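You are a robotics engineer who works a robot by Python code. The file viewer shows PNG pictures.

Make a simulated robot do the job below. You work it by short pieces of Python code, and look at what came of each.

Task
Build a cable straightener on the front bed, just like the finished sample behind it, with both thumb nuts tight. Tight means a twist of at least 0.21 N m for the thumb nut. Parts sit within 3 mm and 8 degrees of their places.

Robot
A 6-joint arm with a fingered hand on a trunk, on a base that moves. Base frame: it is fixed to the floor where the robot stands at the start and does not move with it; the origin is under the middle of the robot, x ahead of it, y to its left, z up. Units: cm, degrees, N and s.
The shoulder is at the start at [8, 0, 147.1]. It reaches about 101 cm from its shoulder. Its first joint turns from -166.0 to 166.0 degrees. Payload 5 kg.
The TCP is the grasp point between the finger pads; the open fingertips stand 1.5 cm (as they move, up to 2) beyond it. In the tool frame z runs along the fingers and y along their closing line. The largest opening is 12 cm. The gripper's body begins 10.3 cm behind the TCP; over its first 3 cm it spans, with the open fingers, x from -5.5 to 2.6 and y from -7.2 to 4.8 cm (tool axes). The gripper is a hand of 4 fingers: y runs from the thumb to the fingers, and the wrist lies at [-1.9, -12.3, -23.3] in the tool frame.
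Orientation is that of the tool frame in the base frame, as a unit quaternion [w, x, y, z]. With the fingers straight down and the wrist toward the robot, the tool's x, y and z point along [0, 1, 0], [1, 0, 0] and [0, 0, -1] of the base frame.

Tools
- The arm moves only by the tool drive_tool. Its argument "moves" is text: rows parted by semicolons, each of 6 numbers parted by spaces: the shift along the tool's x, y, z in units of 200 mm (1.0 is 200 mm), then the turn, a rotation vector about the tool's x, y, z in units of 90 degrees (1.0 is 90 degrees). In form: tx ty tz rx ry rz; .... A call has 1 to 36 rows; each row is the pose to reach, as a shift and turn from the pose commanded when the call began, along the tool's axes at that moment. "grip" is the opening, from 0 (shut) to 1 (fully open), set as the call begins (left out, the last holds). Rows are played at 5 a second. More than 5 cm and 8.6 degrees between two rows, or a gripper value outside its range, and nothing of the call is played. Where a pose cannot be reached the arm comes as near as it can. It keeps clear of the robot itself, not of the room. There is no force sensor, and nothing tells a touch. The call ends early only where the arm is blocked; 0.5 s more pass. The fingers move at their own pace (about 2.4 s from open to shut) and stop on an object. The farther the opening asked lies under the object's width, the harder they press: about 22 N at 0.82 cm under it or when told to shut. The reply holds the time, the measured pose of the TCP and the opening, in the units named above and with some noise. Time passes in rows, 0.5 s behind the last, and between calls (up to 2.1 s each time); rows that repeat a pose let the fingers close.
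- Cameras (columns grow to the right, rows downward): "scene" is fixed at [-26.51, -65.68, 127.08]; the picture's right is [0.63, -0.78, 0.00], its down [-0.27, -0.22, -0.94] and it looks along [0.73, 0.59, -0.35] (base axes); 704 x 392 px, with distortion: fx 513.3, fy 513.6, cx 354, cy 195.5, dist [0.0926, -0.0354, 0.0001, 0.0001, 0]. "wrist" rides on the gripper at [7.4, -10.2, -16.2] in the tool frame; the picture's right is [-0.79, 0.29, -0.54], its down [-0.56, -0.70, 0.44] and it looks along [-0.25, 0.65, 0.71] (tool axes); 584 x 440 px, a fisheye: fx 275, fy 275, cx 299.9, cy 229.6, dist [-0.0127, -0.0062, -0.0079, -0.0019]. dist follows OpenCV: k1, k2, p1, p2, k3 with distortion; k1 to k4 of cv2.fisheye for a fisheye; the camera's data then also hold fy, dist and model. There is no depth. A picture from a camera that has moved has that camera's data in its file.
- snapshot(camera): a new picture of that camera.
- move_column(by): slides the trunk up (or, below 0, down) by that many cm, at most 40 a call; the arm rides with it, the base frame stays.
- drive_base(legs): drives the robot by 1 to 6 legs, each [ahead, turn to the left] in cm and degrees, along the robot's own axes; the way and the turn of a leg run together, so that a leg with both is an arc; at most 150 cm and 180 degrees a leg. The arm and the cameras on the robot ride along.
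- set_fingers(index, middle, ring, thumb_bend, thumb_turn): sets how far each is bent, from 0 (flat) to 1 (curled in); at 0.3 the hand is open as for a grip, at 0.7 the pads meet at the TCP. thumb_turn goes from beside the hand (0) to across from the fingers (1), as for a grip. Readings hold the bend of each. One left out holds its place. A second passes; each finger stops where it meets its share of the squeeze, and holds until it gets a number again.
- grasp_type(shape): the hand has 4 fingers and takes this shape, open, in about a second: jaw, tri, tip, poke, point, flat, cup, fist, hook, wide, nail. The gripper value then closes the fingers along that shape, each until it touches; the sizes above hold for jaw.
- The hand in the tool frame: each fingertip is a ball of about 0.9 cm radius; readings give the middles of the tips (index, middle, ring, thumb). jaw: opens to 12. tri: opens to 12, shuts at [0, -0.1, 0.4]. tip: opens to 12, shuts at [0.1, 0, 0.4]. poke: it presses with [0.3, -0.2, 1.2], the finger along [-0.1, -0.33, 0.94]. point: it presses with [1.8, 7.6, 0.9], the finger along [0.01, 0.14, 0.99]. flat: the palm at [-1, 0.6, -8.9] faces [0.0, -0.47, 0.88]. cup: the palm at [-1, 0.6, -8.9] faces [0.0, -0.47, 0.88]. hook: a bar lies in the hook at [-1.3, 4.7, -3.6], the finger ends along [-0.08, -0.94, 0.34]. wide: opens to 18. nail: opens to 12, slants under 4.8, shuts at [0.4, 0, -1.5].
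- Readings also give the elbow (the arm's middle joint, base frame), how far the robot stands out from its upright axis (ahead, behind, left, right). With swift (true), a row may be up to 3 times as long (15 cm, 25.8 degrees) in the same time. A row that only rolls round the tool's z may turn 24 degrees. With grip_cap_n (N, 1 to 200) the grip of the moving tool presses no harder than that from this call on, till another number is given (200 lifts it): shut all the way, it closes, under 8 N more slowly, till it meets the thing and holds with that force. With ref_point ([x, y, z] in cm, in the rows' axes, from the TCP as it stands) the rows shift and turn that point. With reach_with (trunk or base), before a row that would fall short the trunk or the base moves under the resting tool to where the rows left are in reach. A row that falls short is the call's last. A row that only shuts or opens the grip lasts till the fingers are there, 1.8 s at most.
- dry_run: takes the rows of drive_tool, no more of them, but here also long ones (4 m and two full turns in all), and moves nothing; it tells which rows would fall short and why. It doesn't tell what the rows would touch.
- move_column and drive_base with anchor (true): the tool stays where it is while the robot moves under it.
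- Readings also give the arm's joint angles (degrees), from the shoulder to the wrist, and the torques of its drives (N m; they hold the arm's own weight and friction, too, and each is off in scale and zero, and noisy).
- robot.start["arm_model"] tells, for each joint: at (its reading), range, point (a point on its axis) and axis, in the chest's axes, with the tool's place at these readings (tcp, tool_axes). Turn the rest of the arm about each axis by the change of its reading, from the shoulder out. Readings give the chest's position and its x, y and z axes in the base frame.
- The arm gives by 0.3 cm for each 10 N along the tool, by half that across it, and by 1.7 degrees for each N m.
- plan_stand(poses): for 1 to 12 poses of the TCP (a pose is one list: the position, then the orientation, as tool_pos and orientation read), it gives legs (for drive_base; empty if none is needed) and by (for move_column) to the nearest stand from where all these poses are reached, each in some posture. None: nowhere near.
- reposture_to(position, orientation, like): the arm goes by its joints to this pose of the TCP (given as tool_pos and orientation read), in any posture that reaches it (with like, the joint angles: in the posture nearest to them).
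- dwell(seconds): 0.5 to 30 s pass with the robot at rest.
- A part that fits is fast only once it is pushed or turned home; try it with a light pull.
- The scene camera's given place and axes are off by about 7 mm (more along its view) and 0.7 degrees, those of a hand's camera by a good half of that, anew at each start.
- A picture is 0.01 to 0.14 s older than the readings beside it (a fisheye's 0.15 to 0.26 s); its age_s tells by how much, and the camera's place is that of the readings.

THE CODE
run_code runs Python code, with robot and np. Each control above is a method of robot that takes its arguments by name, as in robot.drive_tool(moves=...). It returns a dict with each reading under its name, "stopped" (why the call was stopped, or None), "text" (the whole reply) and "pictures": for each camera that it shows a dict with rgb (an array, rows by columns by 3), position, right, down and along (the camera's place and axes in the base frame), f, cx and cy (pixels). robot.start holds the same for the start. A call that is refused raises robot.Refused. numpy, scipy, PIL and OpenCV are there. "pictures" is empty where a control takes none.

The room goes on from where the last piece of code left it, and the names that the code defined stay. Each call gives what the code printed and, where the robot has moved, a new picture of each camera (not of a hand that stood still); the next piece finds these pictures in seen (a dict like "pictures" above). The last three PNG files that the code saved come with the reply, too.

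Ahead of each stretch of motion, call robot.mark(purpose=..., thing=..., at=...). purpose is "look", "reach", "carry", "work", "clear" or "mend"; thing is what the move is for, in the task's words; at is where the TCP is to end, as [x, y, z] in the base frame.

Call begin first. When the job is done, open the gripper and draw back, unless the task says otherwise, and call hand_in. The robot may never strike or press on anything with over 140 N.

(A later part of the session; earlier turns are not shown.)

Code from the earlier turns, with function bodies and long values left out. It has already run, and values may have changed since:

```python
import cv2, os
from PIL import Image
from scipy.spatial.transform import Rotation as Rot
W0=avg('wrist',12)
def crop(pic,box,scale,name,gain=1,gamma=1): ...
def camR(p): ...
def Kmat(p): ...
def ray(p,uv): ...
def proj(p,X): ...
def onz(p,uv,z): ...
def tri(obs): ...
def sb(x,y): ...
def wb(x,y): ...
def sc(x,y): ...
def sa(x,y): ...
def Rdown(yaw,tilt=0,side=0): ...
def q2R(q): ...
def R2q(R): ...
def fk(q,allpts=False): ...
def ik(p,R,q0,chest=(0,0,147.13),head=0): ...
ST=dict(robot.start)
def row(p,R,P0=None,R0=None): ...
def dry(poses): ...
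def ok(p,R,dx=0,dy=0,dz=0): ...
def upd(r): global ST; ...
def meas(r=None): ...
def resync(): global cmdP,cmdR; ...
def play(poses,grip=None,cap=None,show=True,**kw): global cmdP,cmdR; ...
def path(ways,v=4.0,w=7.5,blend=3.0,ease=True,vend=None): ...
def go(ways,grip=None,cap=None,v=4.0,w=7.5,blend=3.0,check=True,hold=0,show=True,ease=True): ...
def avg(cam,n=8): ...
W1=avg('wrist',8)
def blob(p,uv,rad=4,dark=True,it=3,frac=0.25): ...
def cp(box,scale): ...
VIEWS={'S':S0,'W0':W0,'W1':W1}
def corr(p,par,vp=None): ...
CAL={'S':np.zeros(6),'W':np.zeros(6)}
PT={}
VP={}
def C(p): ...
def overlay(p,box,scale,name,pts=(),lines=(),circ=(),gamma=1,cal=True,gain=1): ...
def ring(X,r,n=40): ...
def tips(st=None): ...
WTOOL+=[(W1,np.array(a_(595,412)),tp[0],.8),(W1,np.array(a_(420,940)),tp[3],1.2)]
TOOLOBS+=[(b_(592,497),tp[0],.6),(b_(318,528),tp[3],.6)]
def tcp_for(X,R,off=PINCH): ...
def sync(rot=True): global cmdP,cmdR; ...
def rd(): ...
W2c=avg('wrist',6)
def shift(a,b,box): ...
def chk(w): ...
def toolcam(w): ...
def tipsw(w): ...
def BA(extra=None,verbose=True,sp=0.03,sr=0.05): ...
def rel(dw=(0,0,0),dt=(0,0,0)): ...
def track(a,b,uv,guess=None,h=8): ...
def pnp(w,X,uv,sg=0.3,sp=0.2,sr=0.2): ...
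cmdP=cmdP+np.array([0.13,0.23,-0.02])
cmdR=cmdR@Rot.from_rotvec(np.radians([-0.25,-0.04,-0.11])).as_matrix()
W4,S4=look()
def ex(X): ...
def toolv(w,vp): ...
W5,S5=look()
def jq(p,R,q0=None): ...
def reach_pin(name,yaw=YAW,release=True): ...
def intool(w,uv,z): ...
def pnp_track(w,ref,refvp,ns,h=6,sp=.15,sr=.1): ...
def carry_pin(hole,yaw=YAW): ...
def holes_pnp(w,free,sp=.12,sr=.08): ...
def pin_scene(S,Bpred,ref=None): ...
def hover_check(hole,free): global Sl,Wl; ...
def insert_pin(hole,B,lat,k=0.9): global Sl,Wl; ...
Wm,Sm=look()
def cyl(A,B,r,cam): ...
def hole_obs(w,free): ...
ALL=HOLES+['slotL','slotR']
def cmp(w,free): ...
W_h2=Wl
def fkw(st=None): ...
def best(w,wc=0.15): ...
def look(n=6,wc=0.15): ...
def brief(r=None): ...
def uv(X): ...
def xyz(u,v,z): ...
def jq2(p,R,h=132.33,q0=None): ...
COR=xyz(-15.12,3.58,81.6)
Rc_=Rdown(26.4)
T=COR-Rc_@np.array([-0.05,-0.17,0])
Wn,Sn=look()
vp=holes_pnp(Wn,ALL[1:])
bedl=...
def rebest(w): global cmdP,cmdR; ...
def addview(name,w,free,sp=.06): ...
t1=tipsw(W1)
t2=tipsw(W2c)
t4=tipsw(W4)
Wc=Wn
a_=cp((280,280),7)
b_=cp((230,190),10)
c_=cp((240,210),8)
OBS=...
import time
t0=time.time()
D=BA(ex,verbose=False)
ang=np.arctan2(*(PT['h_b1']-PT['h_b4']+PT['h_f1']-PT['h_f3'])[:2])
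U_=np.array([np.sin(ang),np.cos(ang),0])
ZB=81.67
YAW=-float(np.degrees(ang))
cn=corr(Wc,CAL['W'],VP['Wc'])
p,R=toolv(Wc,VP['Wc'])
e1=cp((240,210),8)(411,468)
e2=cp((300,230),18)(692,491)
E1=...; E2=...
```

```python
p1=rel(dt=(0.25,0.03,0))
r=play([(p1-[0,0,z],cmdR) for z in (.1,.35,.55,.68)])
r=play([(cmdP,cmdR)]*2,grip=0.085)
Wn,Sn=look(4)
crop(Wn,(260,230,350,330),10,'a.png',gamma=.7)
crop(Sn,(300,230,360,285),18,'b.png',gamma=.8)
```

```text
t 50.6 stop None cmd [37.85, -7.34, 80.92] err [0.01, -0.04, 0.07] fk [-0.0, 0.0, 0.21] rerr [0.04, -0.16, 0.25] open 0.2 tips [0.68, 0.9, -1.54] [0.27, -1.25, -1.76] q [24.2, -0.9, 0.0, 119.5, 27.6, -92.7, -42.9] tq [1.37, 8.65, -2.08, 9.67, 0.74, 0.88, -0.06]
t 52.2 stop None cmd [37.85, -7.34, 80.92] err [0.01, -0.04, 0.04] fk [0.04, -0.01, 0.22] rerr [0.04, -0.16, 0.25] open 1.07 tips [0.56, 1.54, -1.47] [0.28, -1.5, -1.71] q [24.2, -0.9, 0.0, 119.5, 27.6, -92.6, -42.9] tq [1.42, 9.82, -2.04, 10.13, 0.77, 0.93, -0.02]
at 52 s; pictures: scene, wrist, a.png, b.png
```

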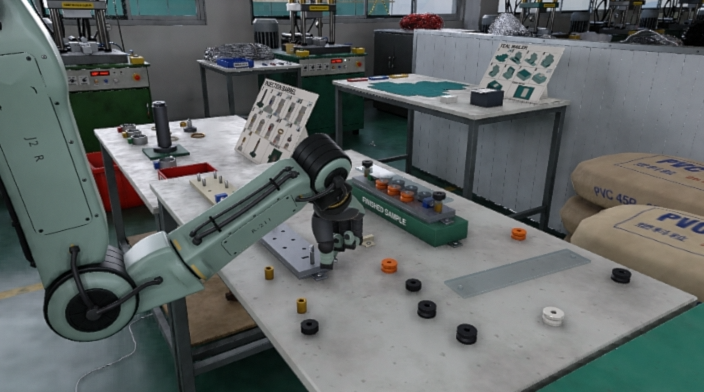

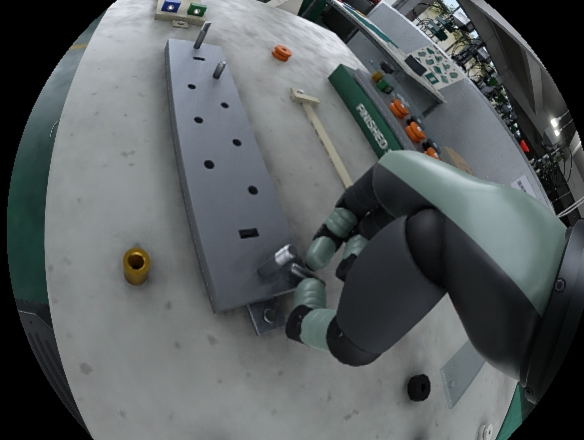

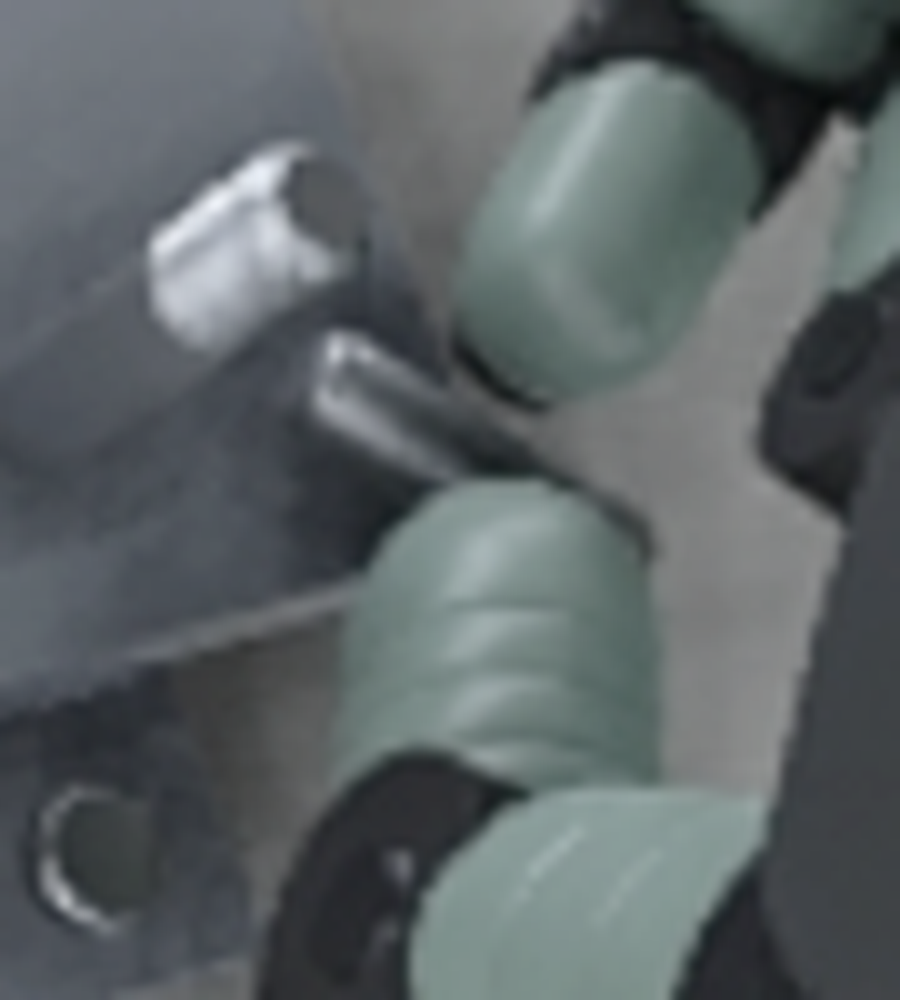

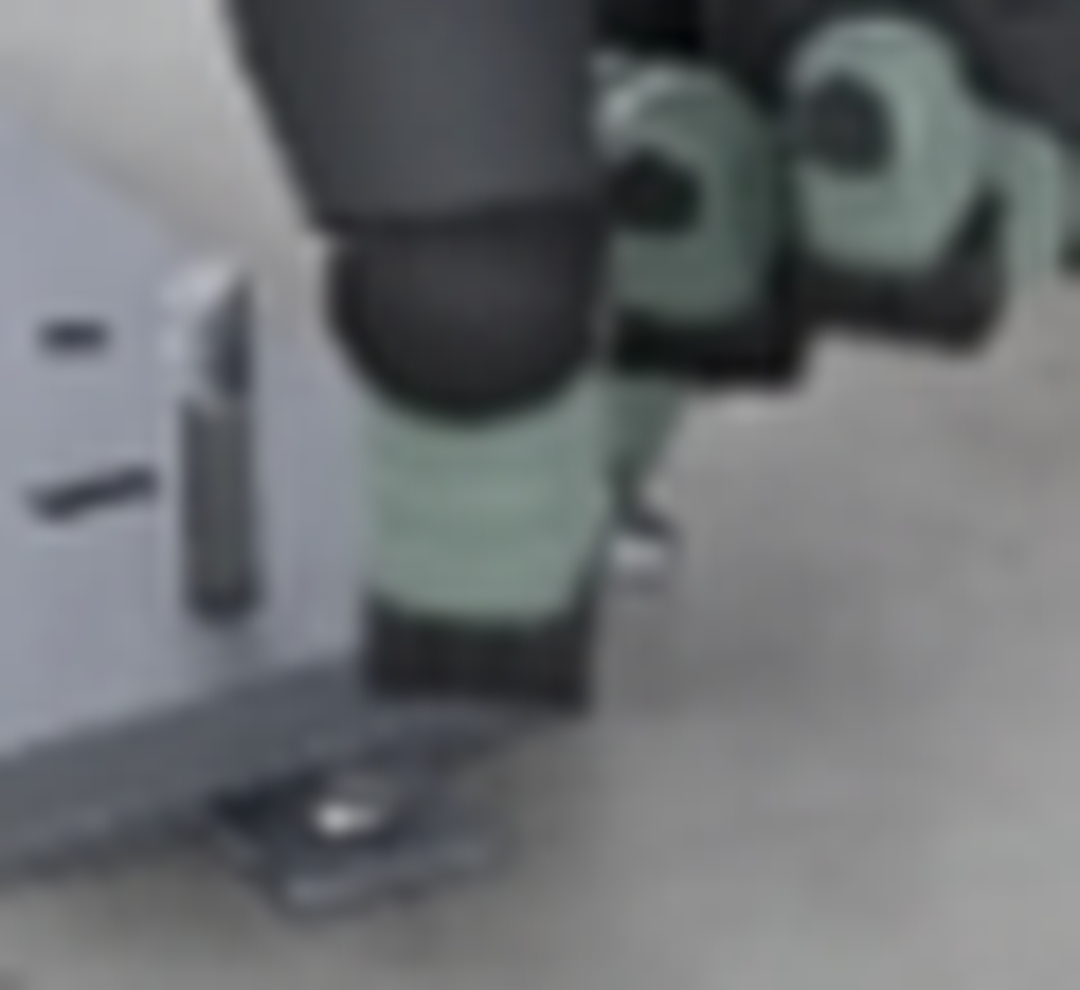

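```python
r=play([(cmdP,cmdR)],grip=0.16)
Wa=avg('wrist',3)
r=go([(rel((0,0,4.0)),cmdR)],v=1.2,hold=2)
Wn,Sn=look()
i1=crop(Wa,(260,230,350,330),7,'a.png',gamma=.7); i2=crop(Wn,(240,240,330,340),7,'a.png',gamma=.7)
im=Image.new('RGB',(1260,700)); im.paste(i1,(0,0)); im.paste(i2,(630,0)); im.save('a.png')
crop(Sn,(300,230,360,285),18,'b.png',gamma=.8)
```

```text
t 52.8 stop None cmd [37.85, -7.34, 80.92] err [0.01, -0.04, 0.04] fk [0.04, -0.01, 0.22] rerr [0.04, -0.16, 0.25] open 1.75 tips [0.4, 1.9, -1.52] [0.24, -1.92, -1.72] q [24.2, -0.9, 0.0, 119.5, 27.6, -92.6, -42.9] tq [1.12, 9.53, -1.95, 10.04, 0.74, 0.96, 0.03]
t 54.3 stop None cmd [37.85, -7.34, 84.92] err [-0.13, -0.04, -0.05] fk [-0.09, -0.13, -0.03] rerr [0.04, -0.16, 0.25] open 1.76 tips [0.4, 1.9, -1.52] [0.24, -1.92, -1.72] q [24.4, 1.4, 0.0, 123.9, 27.9, -98.6, -39.9] tq [1.34, 10.41, -2.13, 9.79, 0.63, 0.97, -0.08]
at 54 s; pictures: scene, wrist, a.png, b.png
```

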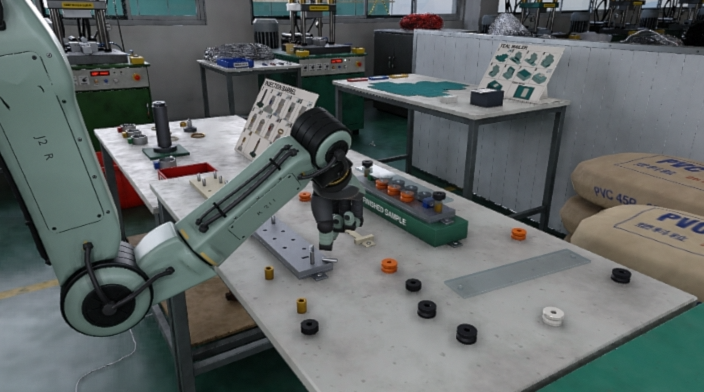

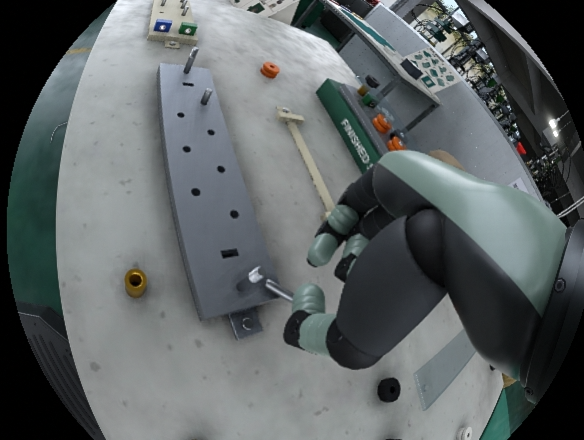

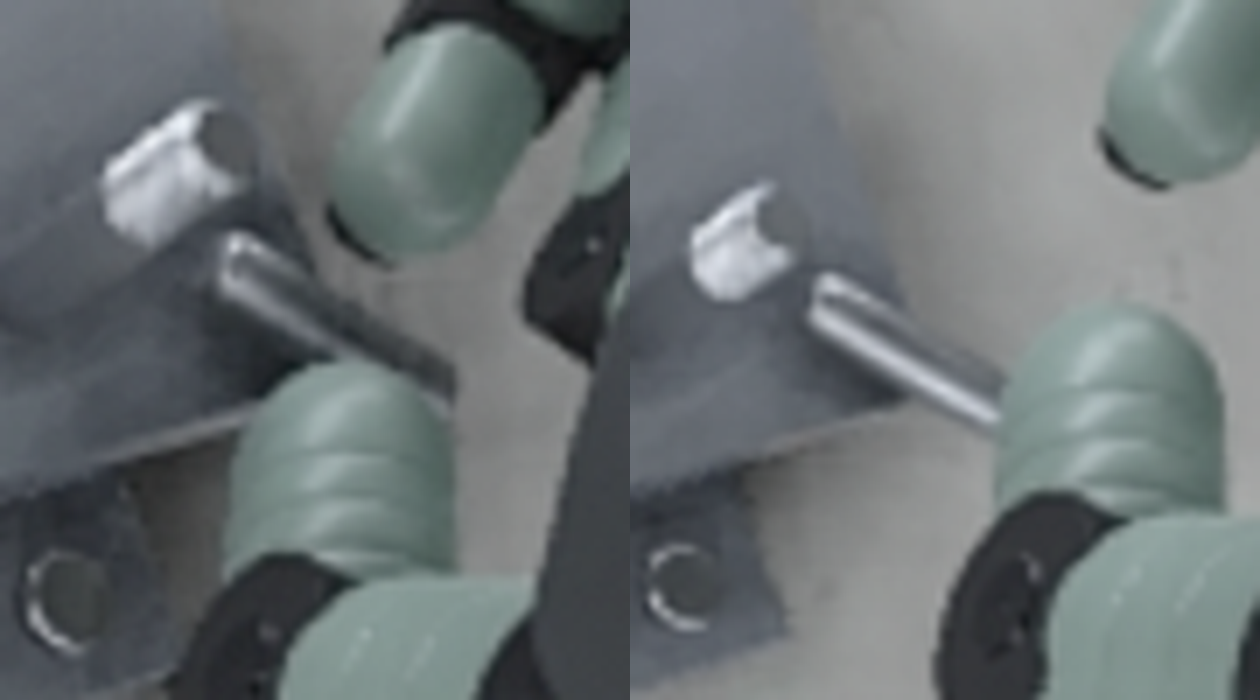

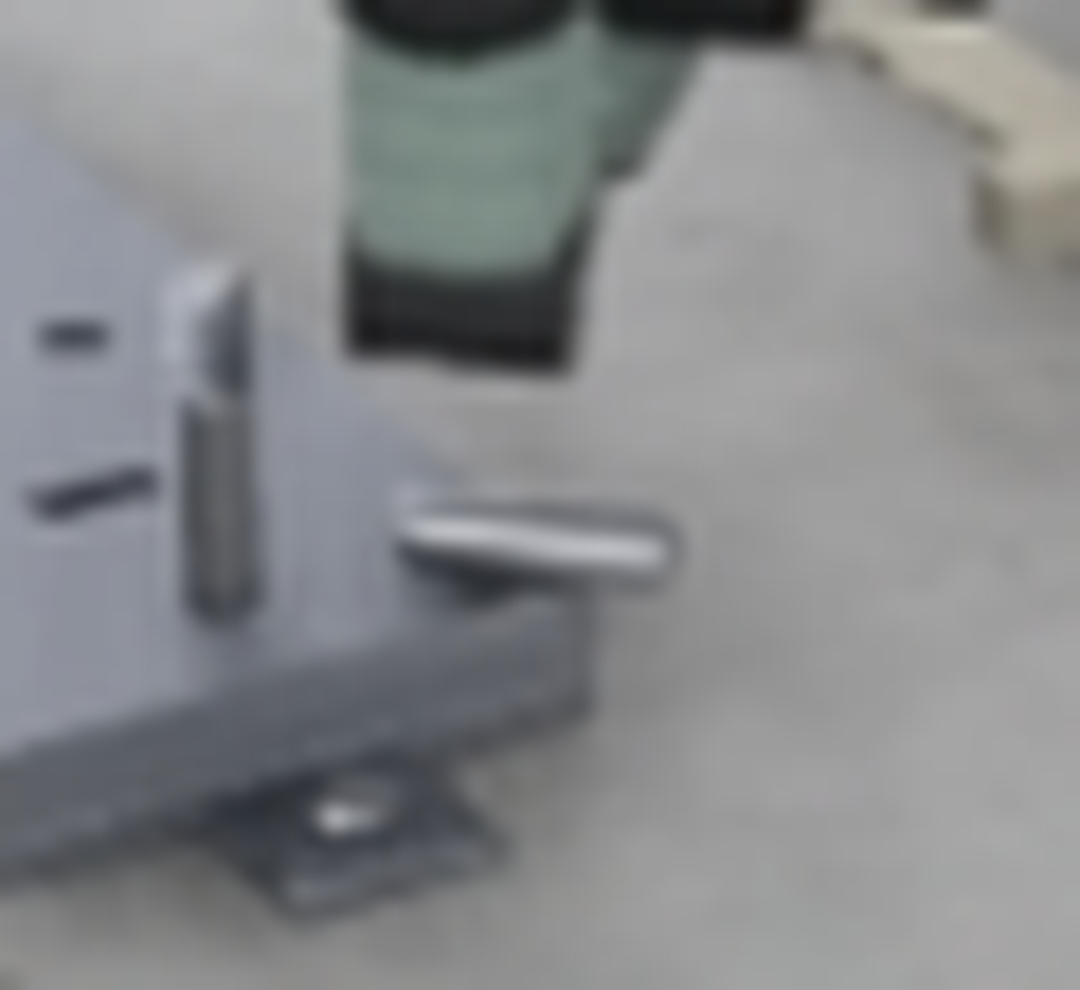

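```python
vp=holes_pnp(Wn,ALL[1:]); cn=corr(Wn,CAL['W'],vp); print(toolv(Wn,vp)[0]-cmdP)
zc=ZB+.36
w_=lambda x,y:cp((240,240),7)(x-630,y)
E1=onz(cn,w_(820,296),zc); Em=onz(cn,w_(990,402),zc); ax=(Em-E1)/np.linalg.norm(Em-E1); E2=E1+2.7*ax
E2s=onz(C(Sn),cp((300,230),18)(676,551),zc); print(E1,E2,E2s,uv(E2),np.degrees(np.arctan2(ax[0],-ax[1])))
overlay(cn,(255,265,305,315),20,'a.png',lines=cyl(E1,E2,.36,cn),gamma=.7,cal=False)
overlay(Sn,(315,250,345,272),36,'b.png',lines=cyl(E1,E2,.36,C(Sn)),gamma=.8)
yawp=np.degrees(np.arctan2(ax[0],-ax[1])); Rp=Rdown(yawp,0,45); print(Rp@np.array([1,0,1])/2**.5,ax)
G=(E2+E2s)/2-0.55*ax; PINCH=np.array([0.15,-0.08,0.42])
Tg=G-Rp@PINCH; print(Tg,jq2(Tg,Rp))
robot.mark(purpose='mend',thing='fallen axle pin, taken by its end',at=[float(v) for v in Tg])
r=upd(robot.grasp_type(shape='tip'))
r=go([(Tg+0.8*ax+[0,0,3.0],Rdown(yawp,0,25)),(Tg+0.5*ax+[0,0,1.8],Rp)],grip=0.17,w=4.5,hold=3)
Wp,Sp=look(); t=tipsw(Wp)
overlay(Wp,(220,210,360,350),7,'c.png',lines=cyl(E1,E2,.36,C(Wp)),pts=t,gamma=.7)
```

```text
['h_b2', 'h_b3', 'h_b4', 'h_f1', 'h_f2', 'h_f3', 'slotL', 'slotR'] vp [ 0.003 -0.031  0.042 -0.033 -0.001  0.112] rms 0.1
[-0.048 -0.084 -0.002]
[37.039 -5.791 82.03 ] [38.216 -8.221 82.03 ] [38.334 -8.222 82.03 ] [-15.561   4.115  82.03 ] 25.84336721147263
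[-0.436  0.9    0.   ] [ 0.436 -0.9    0.   ]
[38.283 -8.054 82.221] [37, 16, 86, 57, -110, -30]
t 58.9 stop None cmd [38.5, -8.5, 84.02] err [-0.03, 0.05, 0.15] fk [-0.04, 0.08, 0.09] rerr [0.03, 0.08, 0.1] open 1.98 tips [0.13, 1.93, 0.54] [-0.04, -2.08, 0.38] q [37.0, 16.8, 0.0, 87.6, 58.3, -111.4, -27.7] tq [0.96, 15.6, -1.98, 9.66, 1.35, 0.21, -0.06]
at 59 s; pictures: scene, wrist, a.png, b.png, c.png
```

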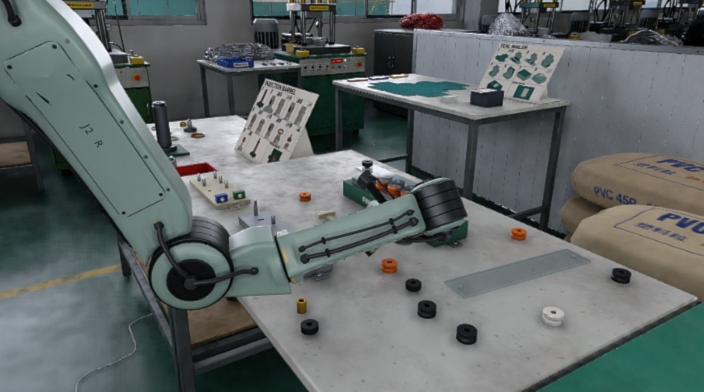

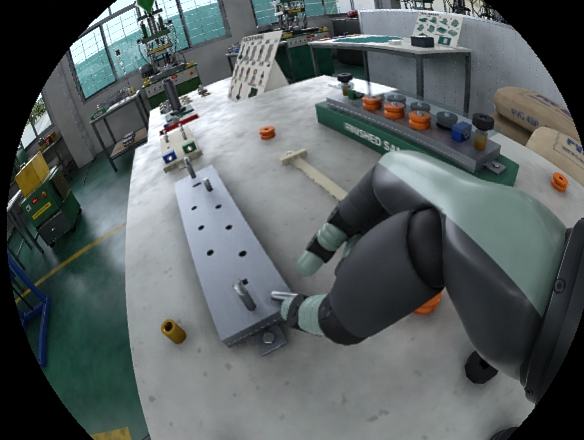

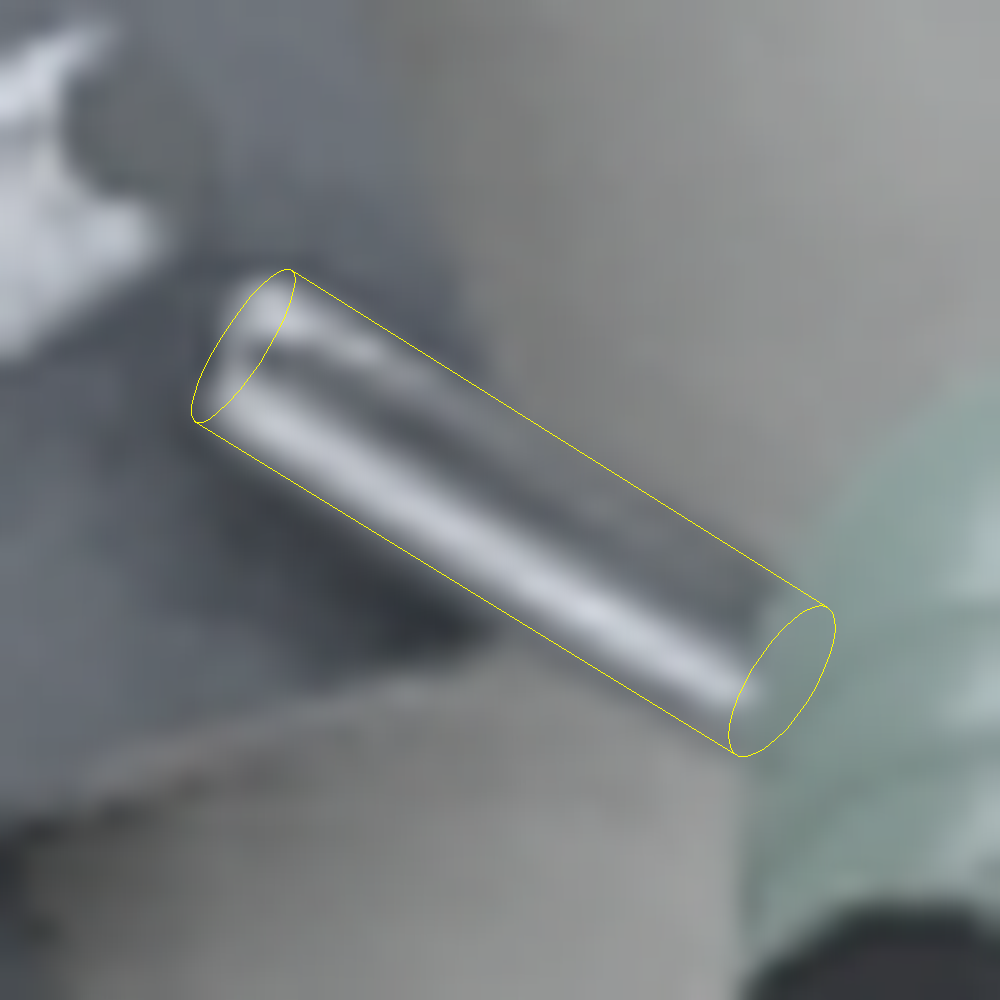

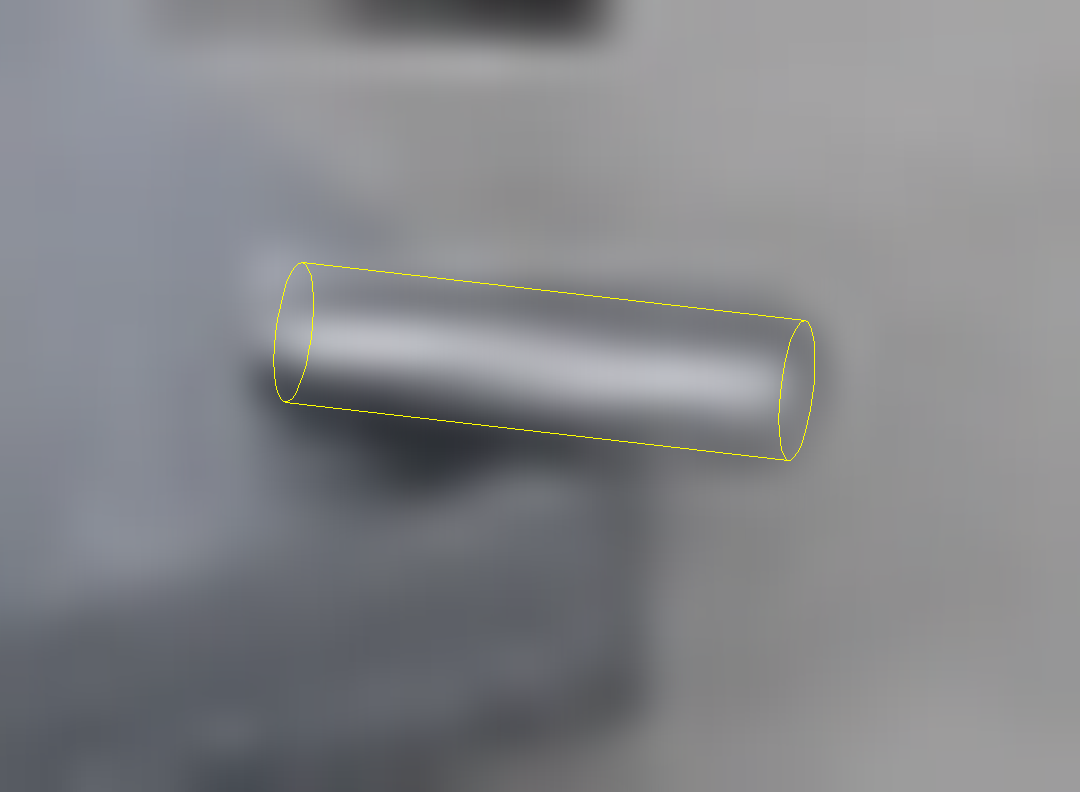

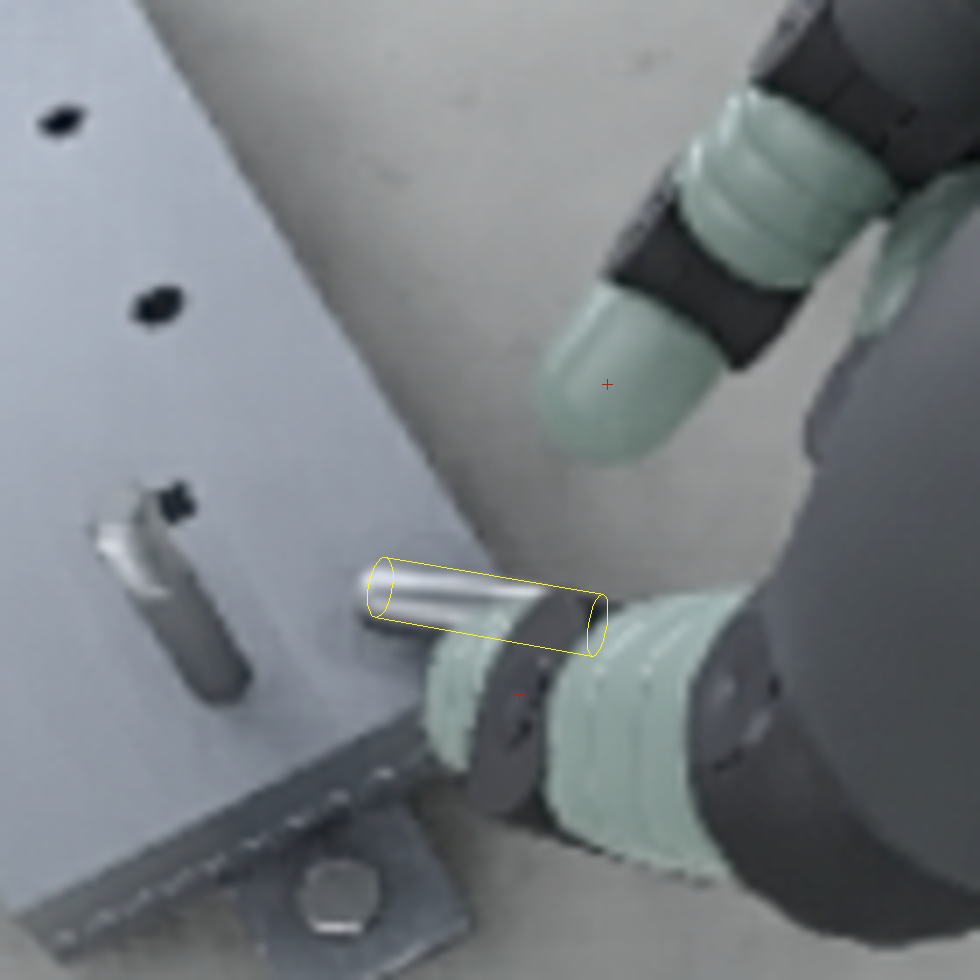

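```python
o=addview('Wp',Wp,ALL[1:7]); print({k:(u-proj(C(Wp),PT[k])).round(1).tolist() for k,u in o.items()})
addview('Wc2',Wn,ALL[1:])
a_=cp((220,210),7); c_=cp((90,0),4)
OBS+=[('Wp','studRb',a_(222,678),.6),('Wp','bedD',a_(18,914),.5),('Wc','bedD',c_(487,1243),.6),('S','bedD',cp((230,190),10)(695,820),.5),('Wc','bedA',c_(302,170),.4),('Wc','bedB',c_(508,198),.4),('Wc','or3',c_(764,204),.3),
 ('Wc','sp1t',c_(165,1051),.3),('S','sp1t',cp((230,190),10)(388,780),.4),('Wc','screwR',cp((240,210),8)(178,850),.4),('Wp','screwR',a_(340,891),.4),('Wc','studLb',c_(411,203),.5),('S','studLb',cp((230,190),10)(259,253),.4),('W4','studLb',cp((0,70),5)(1040,1015),.8)]
D=BA(ex,verbose=False)
for k in ['h_b2','bedC','bedD','sp1t','studLb','studRb','or3','p_b3t']: print(k,PT[k],uv(PT[k]))
cp_=corr(Wp,CAL['W'],VP['Wp']); cn=corr(Wn,CAL['W'],VP['Wc2']); p,R=toolv(Wp,VP['Wp']); print('true-cmd',p-cmdP)
print(tri([(cp_,a_(372,586)),(cn,w_(820,296))]),E1)
```

```text
{'h_b2': [-0.1, 0.2], 'h_b3': [-0.0, 0.3], 'h_b4': [0.2, 0.3], 'h_f1': [-0.1, 0.3], 'h_f2': [0.2, 0.2], 'h_f3': [0.1, 0.3]}
S [-0.861 -0.241  1.621  0.054 -0.086  0.352] [0.238 0.27  0.41  0.15  0.127 0.183]
W [-0.314  0.265  0.272 -0.073  0.112 -0.067] [0.048 0.047 0.074 0.069 0.079 0.066] cost 63.288746108462455 286
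{'S': 0.16, 'W0': 0.35, 'W1': 0.24, 'W2': 0.26, 'W4': 0.19, 'W5': 0.22, 'Wh2': 0.07, 'Wm': 0.18, 'Wc': 0.39, 'Wp': 0.29, 'Wc2': 0.12, 'tool': 0.24, 'wtool': 0.78}
  W0 [ 0.017 -0.061  0.018 -0.007 -0.014 -0.016]
  W1 [-0.076  0.073  0.062  0.027 -0.128  0.366]
  W2 [-0.005  0.035  0.011  0.005  0.016 -0.028]
  W4 [ 0.02   0.003 -0.023 -0.004 -0.005  0.01 ]
  W5 [ 0.011 -0.004  0.011  0.001 -0.005 -0.026]
  Wc [-0.007 -0.03  -0.042 -0.019  0.023  0.047]
  Wc2 [-0.003 -0.012  0.018 -0.015 -0.002  0.036]
  Wh2 [ 0.019 -0.018 -0.025  0.012 -0.005 -0.008]
  Wm [ 0.028  0.015  0.015  0.012 -0.004 -0.005]
  Wp [-0.011 -0.001  0.028 -0.002  0.004 -0.036]
h_b2 [41.435  9.668 81.667] [ 2.426  1.503 81.667]
bedC [37.866 -7.502 81.664] [-14.991   3.555  81.664]
bedD [31.17  -5.361 81.662] [-15.079  -3.474  81.662]
sp1t [28.25  -0.647 82.113] [-11.533  -7.737  82.113]
studLb [43.495 20.554 81.71 ] [13.405  0.01  81.71 ]
studRb [35.016 -4.912 81.646] [-13.436   0.032  81.646]
or3 [60.504 22.01  81.685] [20.171 15.683 81.685]
p_b3t [51.797 41.688 83.138] [36.08   1.192 83.138]
true-cmd [-0.033  0.072  0.13 ]
(array([36.946, -5.766, 82.158]), [array([-0. ,  0.1]), array([ 0.1, -0.1])]) [37.039 -5.791 82.03 ]
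at 59 s; pictures: none, as the robot has not moved
```

```python
off=np.array([-0.02,0.06,0.12])
r=go([(Tg-off+0.15*ax+[0,0,0.5],Rp),(Tg-off,Rp)],v=0.6,blend=.4,hold=2)
Wp,Sp=look(); t=tipsw(Wp); vp=holes_pnp(Wp,ALL[1:7]); cp_=corr(Wp,CAL['W'],vp); p,R=toolv(Wp,vp)
t=p+np.array(ST['fingertips'])@R.T; m=(t[0]+t[3])/2; print('mid-G',m-G,t[[0,3]])
overlay(cp_,(250,230,350,330),10,'a.png',lines=cyl(E1,E2,.36,cp_),pts=[t[0],t[3],m],gamma=.7,cal=False)
```

```text
t 60.3 stop None cmd [38.3, -8.11, 82.1] err [-0.14, 0.0, 0.07] fk [-0.0, -0.05, 0.12] rerr [0.03, 0.08, 0.1] open 1.98 tips [0.13, 1.93, 0.54] [-0.04, -2.08, 0.38] q [36.9, 16.0, 0.0, 85.6, 57.4, -109.7, -30.2] tq [0.97, 15.22, -1.64, 10.07, 1.5, 0.06, -0.15]
['h_b2', 'h_b3', 'h_b4', 'h_f1', 'h_f2', 'h_f3'] vp [ 0.023  0.063  0.004 -0.002 -0.004  0.007] rms 0.09
mid-G [ 0.023 -0.04  -0.14 ] [[39.813 -6.789 81.892]
 [36.304 -8.743 81.889]]
at 60 s; pictures: scene, wrist, a.png
```

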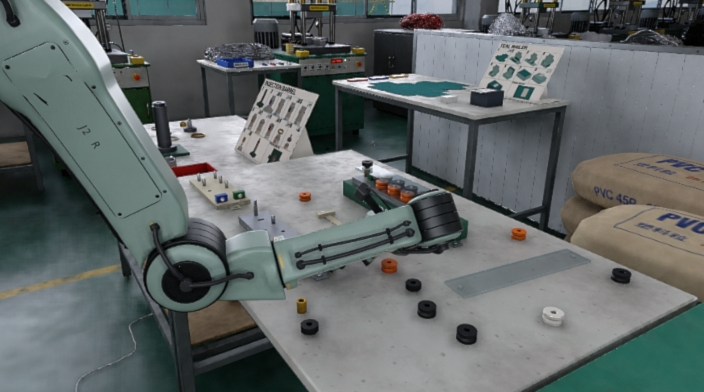

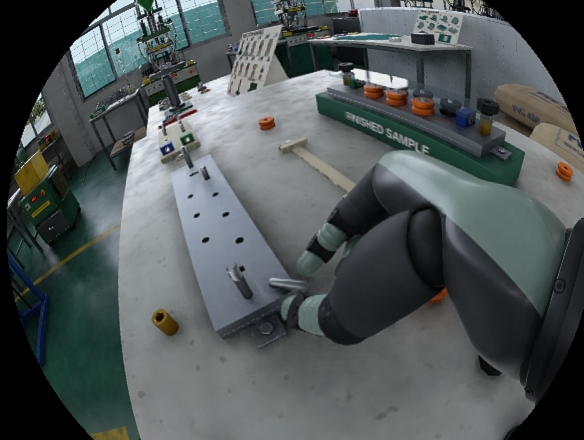

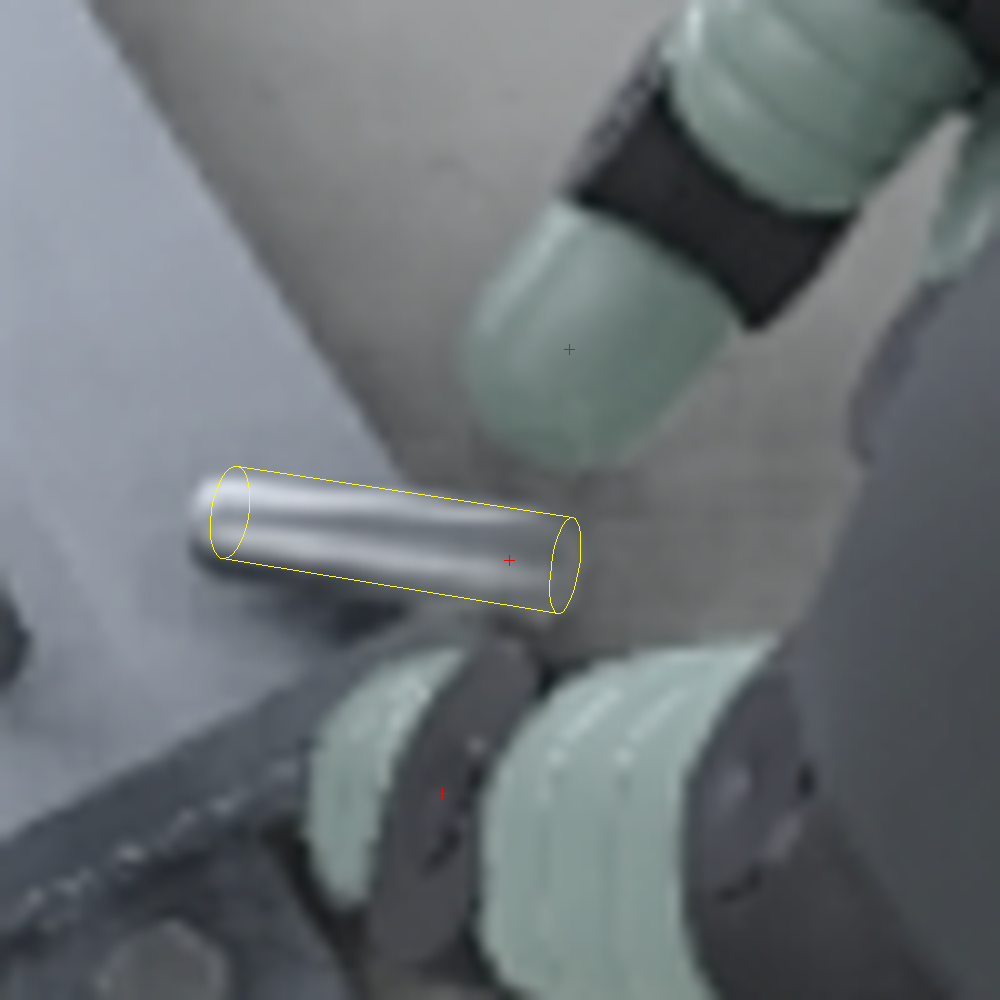

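```python
r=play([(rel((0,0,0.05)),cmdR)],show=False)
r=play([(cmdP,cmdR)]*3,grip=0,cap=6)
Wq,_=look(4); t=tipsw(Wq)
overlay(Wq,(250,230,350,330),10,'a.png',lines=cyl(E1,E2,.36,C(Wq)),pts=[t[0],t[3]],gamma=.7)
```

```text
t 62.5 stop None cmd [38.3, -8.11, 82.15] err [-0.14, -0.01, 0.07] fk [-0.03, -0.05, 0.13] rerr [0.03, 0.08, 0.1] open 0.12 tips [0.17, 0.95, 0.51] [0.04, -1.31, 0.31] q [36.9, 16.0, 0.0, 85.7, 57.4, -109.8, -30.1] tq [0.72, 16.03, -2.0, 9.6, 1.56, 0.02, -0.06]
at 63 s; pictures: scene, wrist, a.png
```

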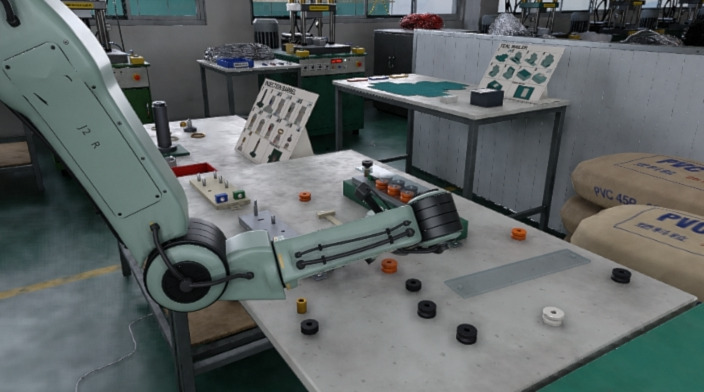

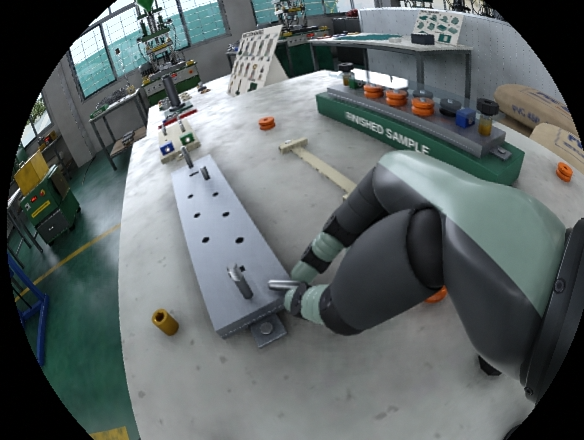

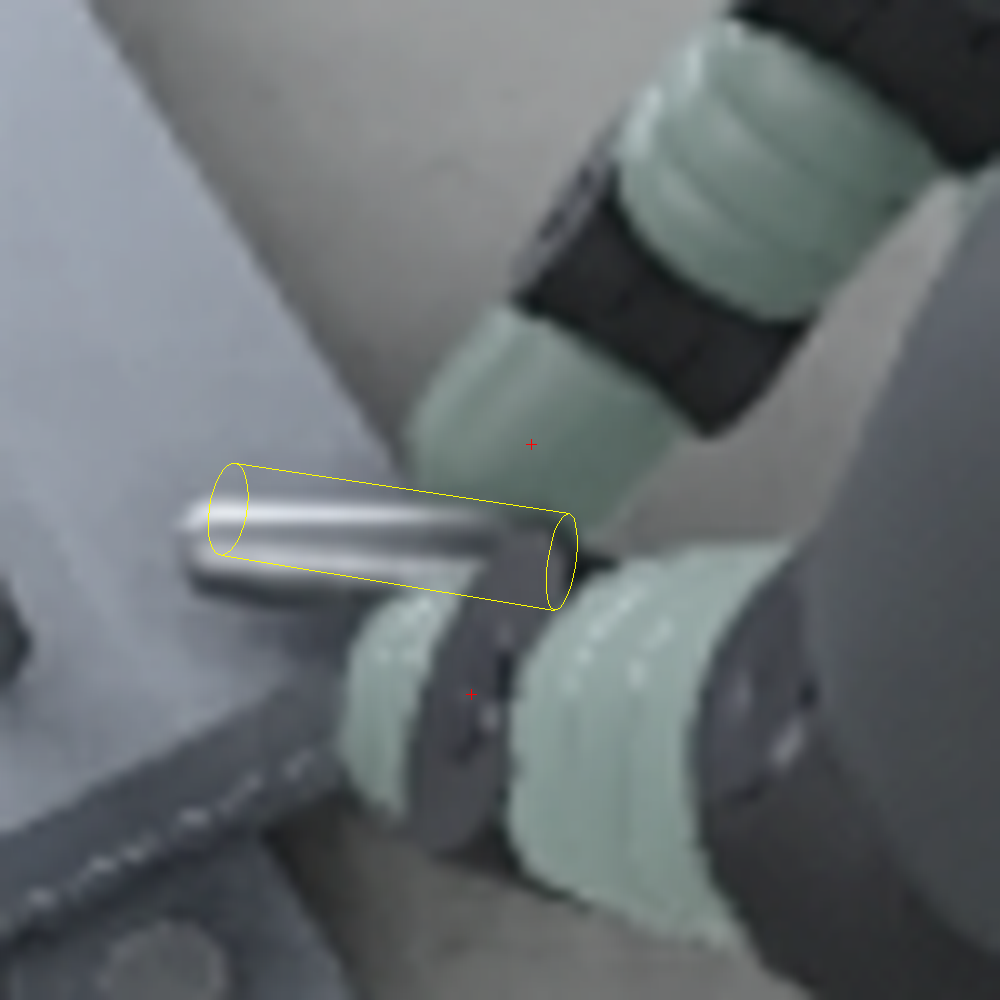

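```python
def align(R,d):
    w=R@(np.array(d)/np.linalg.norm(d)); a=np.cross(w,[0,0,-1.]); s=np.linalg.norm(a)
    return R if s<1e-9 else Rot.from_rotvec(a/s*np.arctan2(s,-w[2])).as_matrix()@R
dpin=np.array([0.70,-0.10,0.70]); dpin/=np.linalg.norm(dpin)
endT=np.array([0.12,-0.17,0.41])+2.3*dpin
Ri=align(Rdown(YAW,0,-45),dpin); H=PT['h_b2']
T=H+[0,0,1.0]-Ri@endT; print(T,jq2(T,Ri))
robot.mark(purpose='mend',thing='fallen axle pin, upright into its hole',at=[float(T[0]),float(T[1]),float(T[2]-1.8)])
r=go([(rel((0,0,2.5)),cmdR),(rel((0.3,2,8)),Rdown(15,0,25)),(np.r_[T[:2],90],Ri),(T,Ri)],v=3,w=7,blend=2,hold=3)
Wl,Sl=look(); vp=holes_pnp(Wl,ALL[1:]); cl=corr(Wl,CAL['W'],vp); p,R=toolv(Wl,vp); print('true-cmd',p-cmdP)
B=p+R@endT; A=B-2.8*(R@dpin)
overlay(cl,(240,245,330,325),12,'a.png',lines=cyl(A,B,.36,cl)+[ring(H,.4)],gamma=.7,cal=False)
u=proj(C(Sl),H).astype(int); box=(u[0]-15,u[1]-23,u[0]+15,u[1]+7)
overlay(Sl,box,32,'b.png',lines=cyl(A,B,.36,C(Sl))+[ring(H,.4)],gamma=.8)
```

```text
[41.625  9.821 85.357] [-38, 14, 96, -63, -106, 21]
t 67.3 stop None cmd [41.62, 9.82, 85.36] err [-0.0, 0.04, 0.11] fk [-0.11, -0.07, 0.07] rerr [0.01, 0.01, -0.03] open 0.11 tips [0.17, 0.95, 0.51] [0.02, -1.2, 0.39] q [-37.7, 14.0, 0.0, 96.4, -63.0, -105.7, 20.6] tq [0.58, 14.52, -1.6, 9.86, -1.83, 0.53, 0.01]
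['h_b2', 'h_b3', 'h_b4', 'h_f1', 'h_f2', 'h_f3', 'slotL'] vp [-0.054 -0.142 -0.051 -0.147  0.029  0.04 ] rms 0.44
true-cmd [-0.093 -0.183  0.063]
at 67 s; pictures: scene, wrist, a.png, b.png
```

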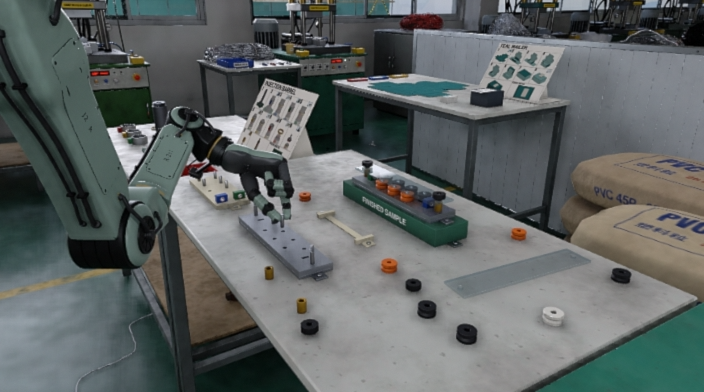

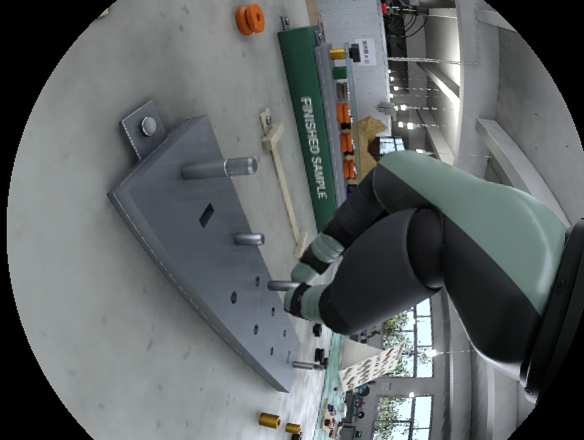

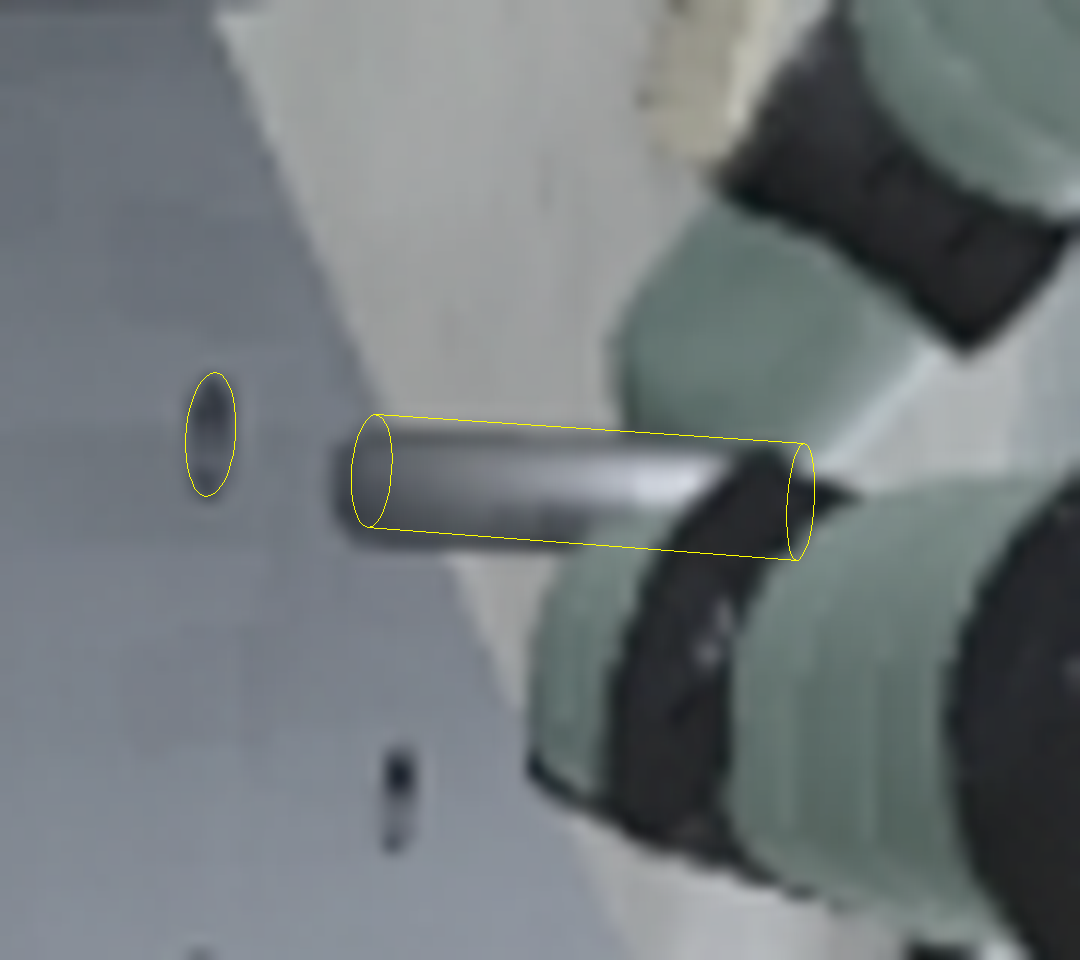

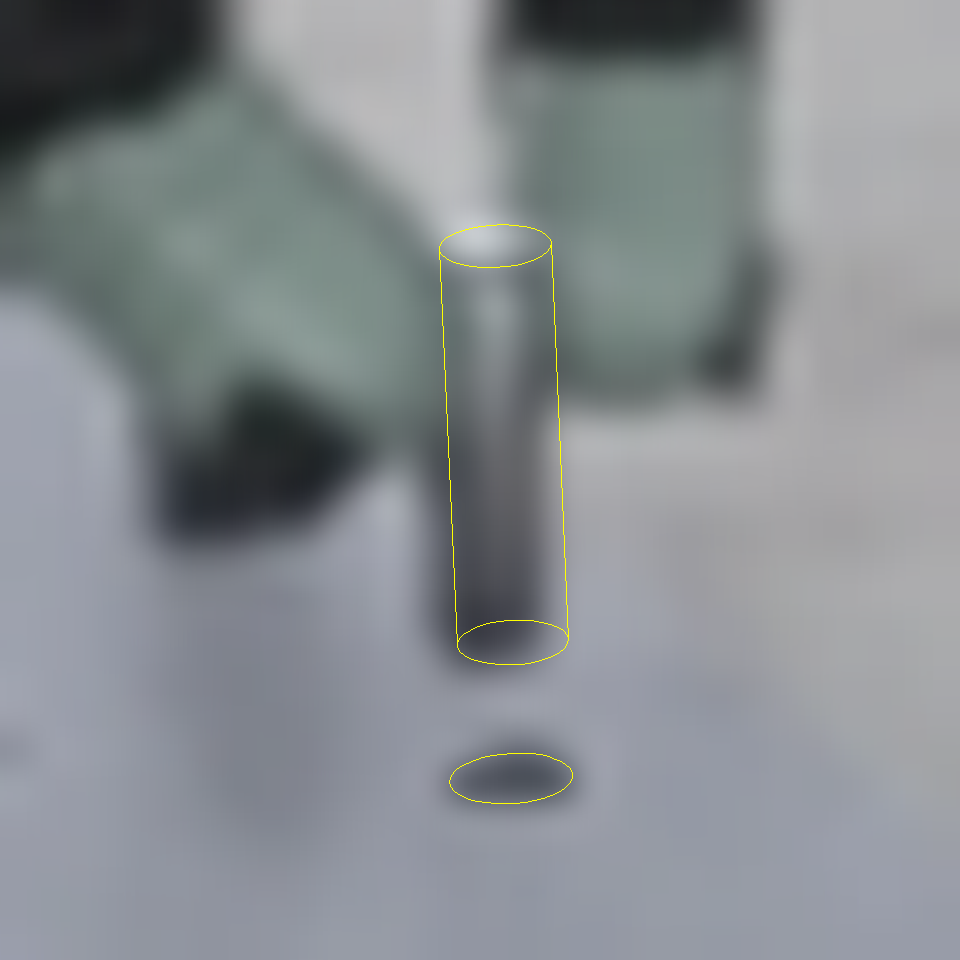

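```python
def axis3d(c1,l1,c2,l2):
    n1=np.cross(ray(c1,l1[0]),ray(c1,l1[1]));n2=np.cross(ray(c2,l2[0]),ray(c2,l2[1]))
    n1/=np.linalg.norm(n1);n2/=np.linalg.norm(n2); d=np.cross(n1,n2); d/=np.linalg.norm(d); d*=-np.sign(d[2])
    def at(z): return np.linalg.solve(np.array([n1,n2,[0,0,1]]),[n1@c1['position'],n2@c2['position'],z])
    return at,d
def samp(p,pts,ch=None):
    g=(p['rgbf'].mean(2) if ch is None else p['rgbf']@np.array(ch,float)).astype(np.float32); pts=np.array(pts,np.float32).reshape(1,-1,2)
    return cv2.remap(g,pts[...,0],pts[...,1],cv2.INTER_CUBIC)[0]
def edges(p,u,n,hw,sr=1.3):
    """two strongest edges near u+-hw*n"""
    s=np.arange(-hw-3,hw+3.001,.05); n=np.array(n,float)/np.linalg.norm(n); pr=samp(p,np.array(u)+s[:,None]*n)
    from scipy.ndimage import gaussian_filter1d
    g=gaussian_filter1d(pr,8,order=1)*20
    a=np.where(abs(s+hw)<sr,-g,-1e9).argmax(); b=np.where(abs(s-hw)<sr,g,-1e9).argmax()
    return np.array(u)+n*(s[a]+s[b])/2,s[b]-s[a],(round(float(g[a])),round(float(g[b])))
a_=cp((240,245),12); b_=cp(box[:2],32)
for x in (375,410,450,490,530,560): print('w',edges(Wl,a_(x,494),(0,1),4.9))
for y in (630,590,550,510,470): print('s',edges(Sl,b_(488,y),(1,0),1.75))
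print(proj(cl,H),a_(208,437),proj(C(Sl),H),blob(Sl,proj(C(Sl),H),2.6))
```

```text
w (array([270.75 , 285.142]), np.float64(10.349999999999962), (-21, 30))
w (array([273.667, 285.267]), np.float64(10.399999999999963), (-39, 36))
w (array([277.   , 285.267]), np.float64(10.299999999999965), (-39, 51))
w (array([280.333, 285.367]), np.float64(10.399999999999963), (-36, 54))
w (array([283.667, 285.442]), np.float64(10.349999999999964), (-30, 55))
w (array([286.167, 285.417]), np.float64(10.299999999999963), (-28, 39))
s (array([281.775, 226.188]), np.float64(3.349999999999988), (-50, 55))
s (array([281.7  , 224.938]), np.float64(3.699999999999987), (-51, 56))
s (array([281.7  , 223.688]), np.float64(3.7999999999999865), (-52, 49))
s (array([281.65 , 222.438]), np.float64(3.899999999999986), (-58, 47))
s (array([281.65 , 221.188]), np.float64(3.899999999999986), (-38, 50))
[257.1  280.71] (256.8333333333333, 280.9166666666667) [282.473 230.83 ] [282.562 230.763]
at 67 s; pictures: none, as the robot has not moved
```

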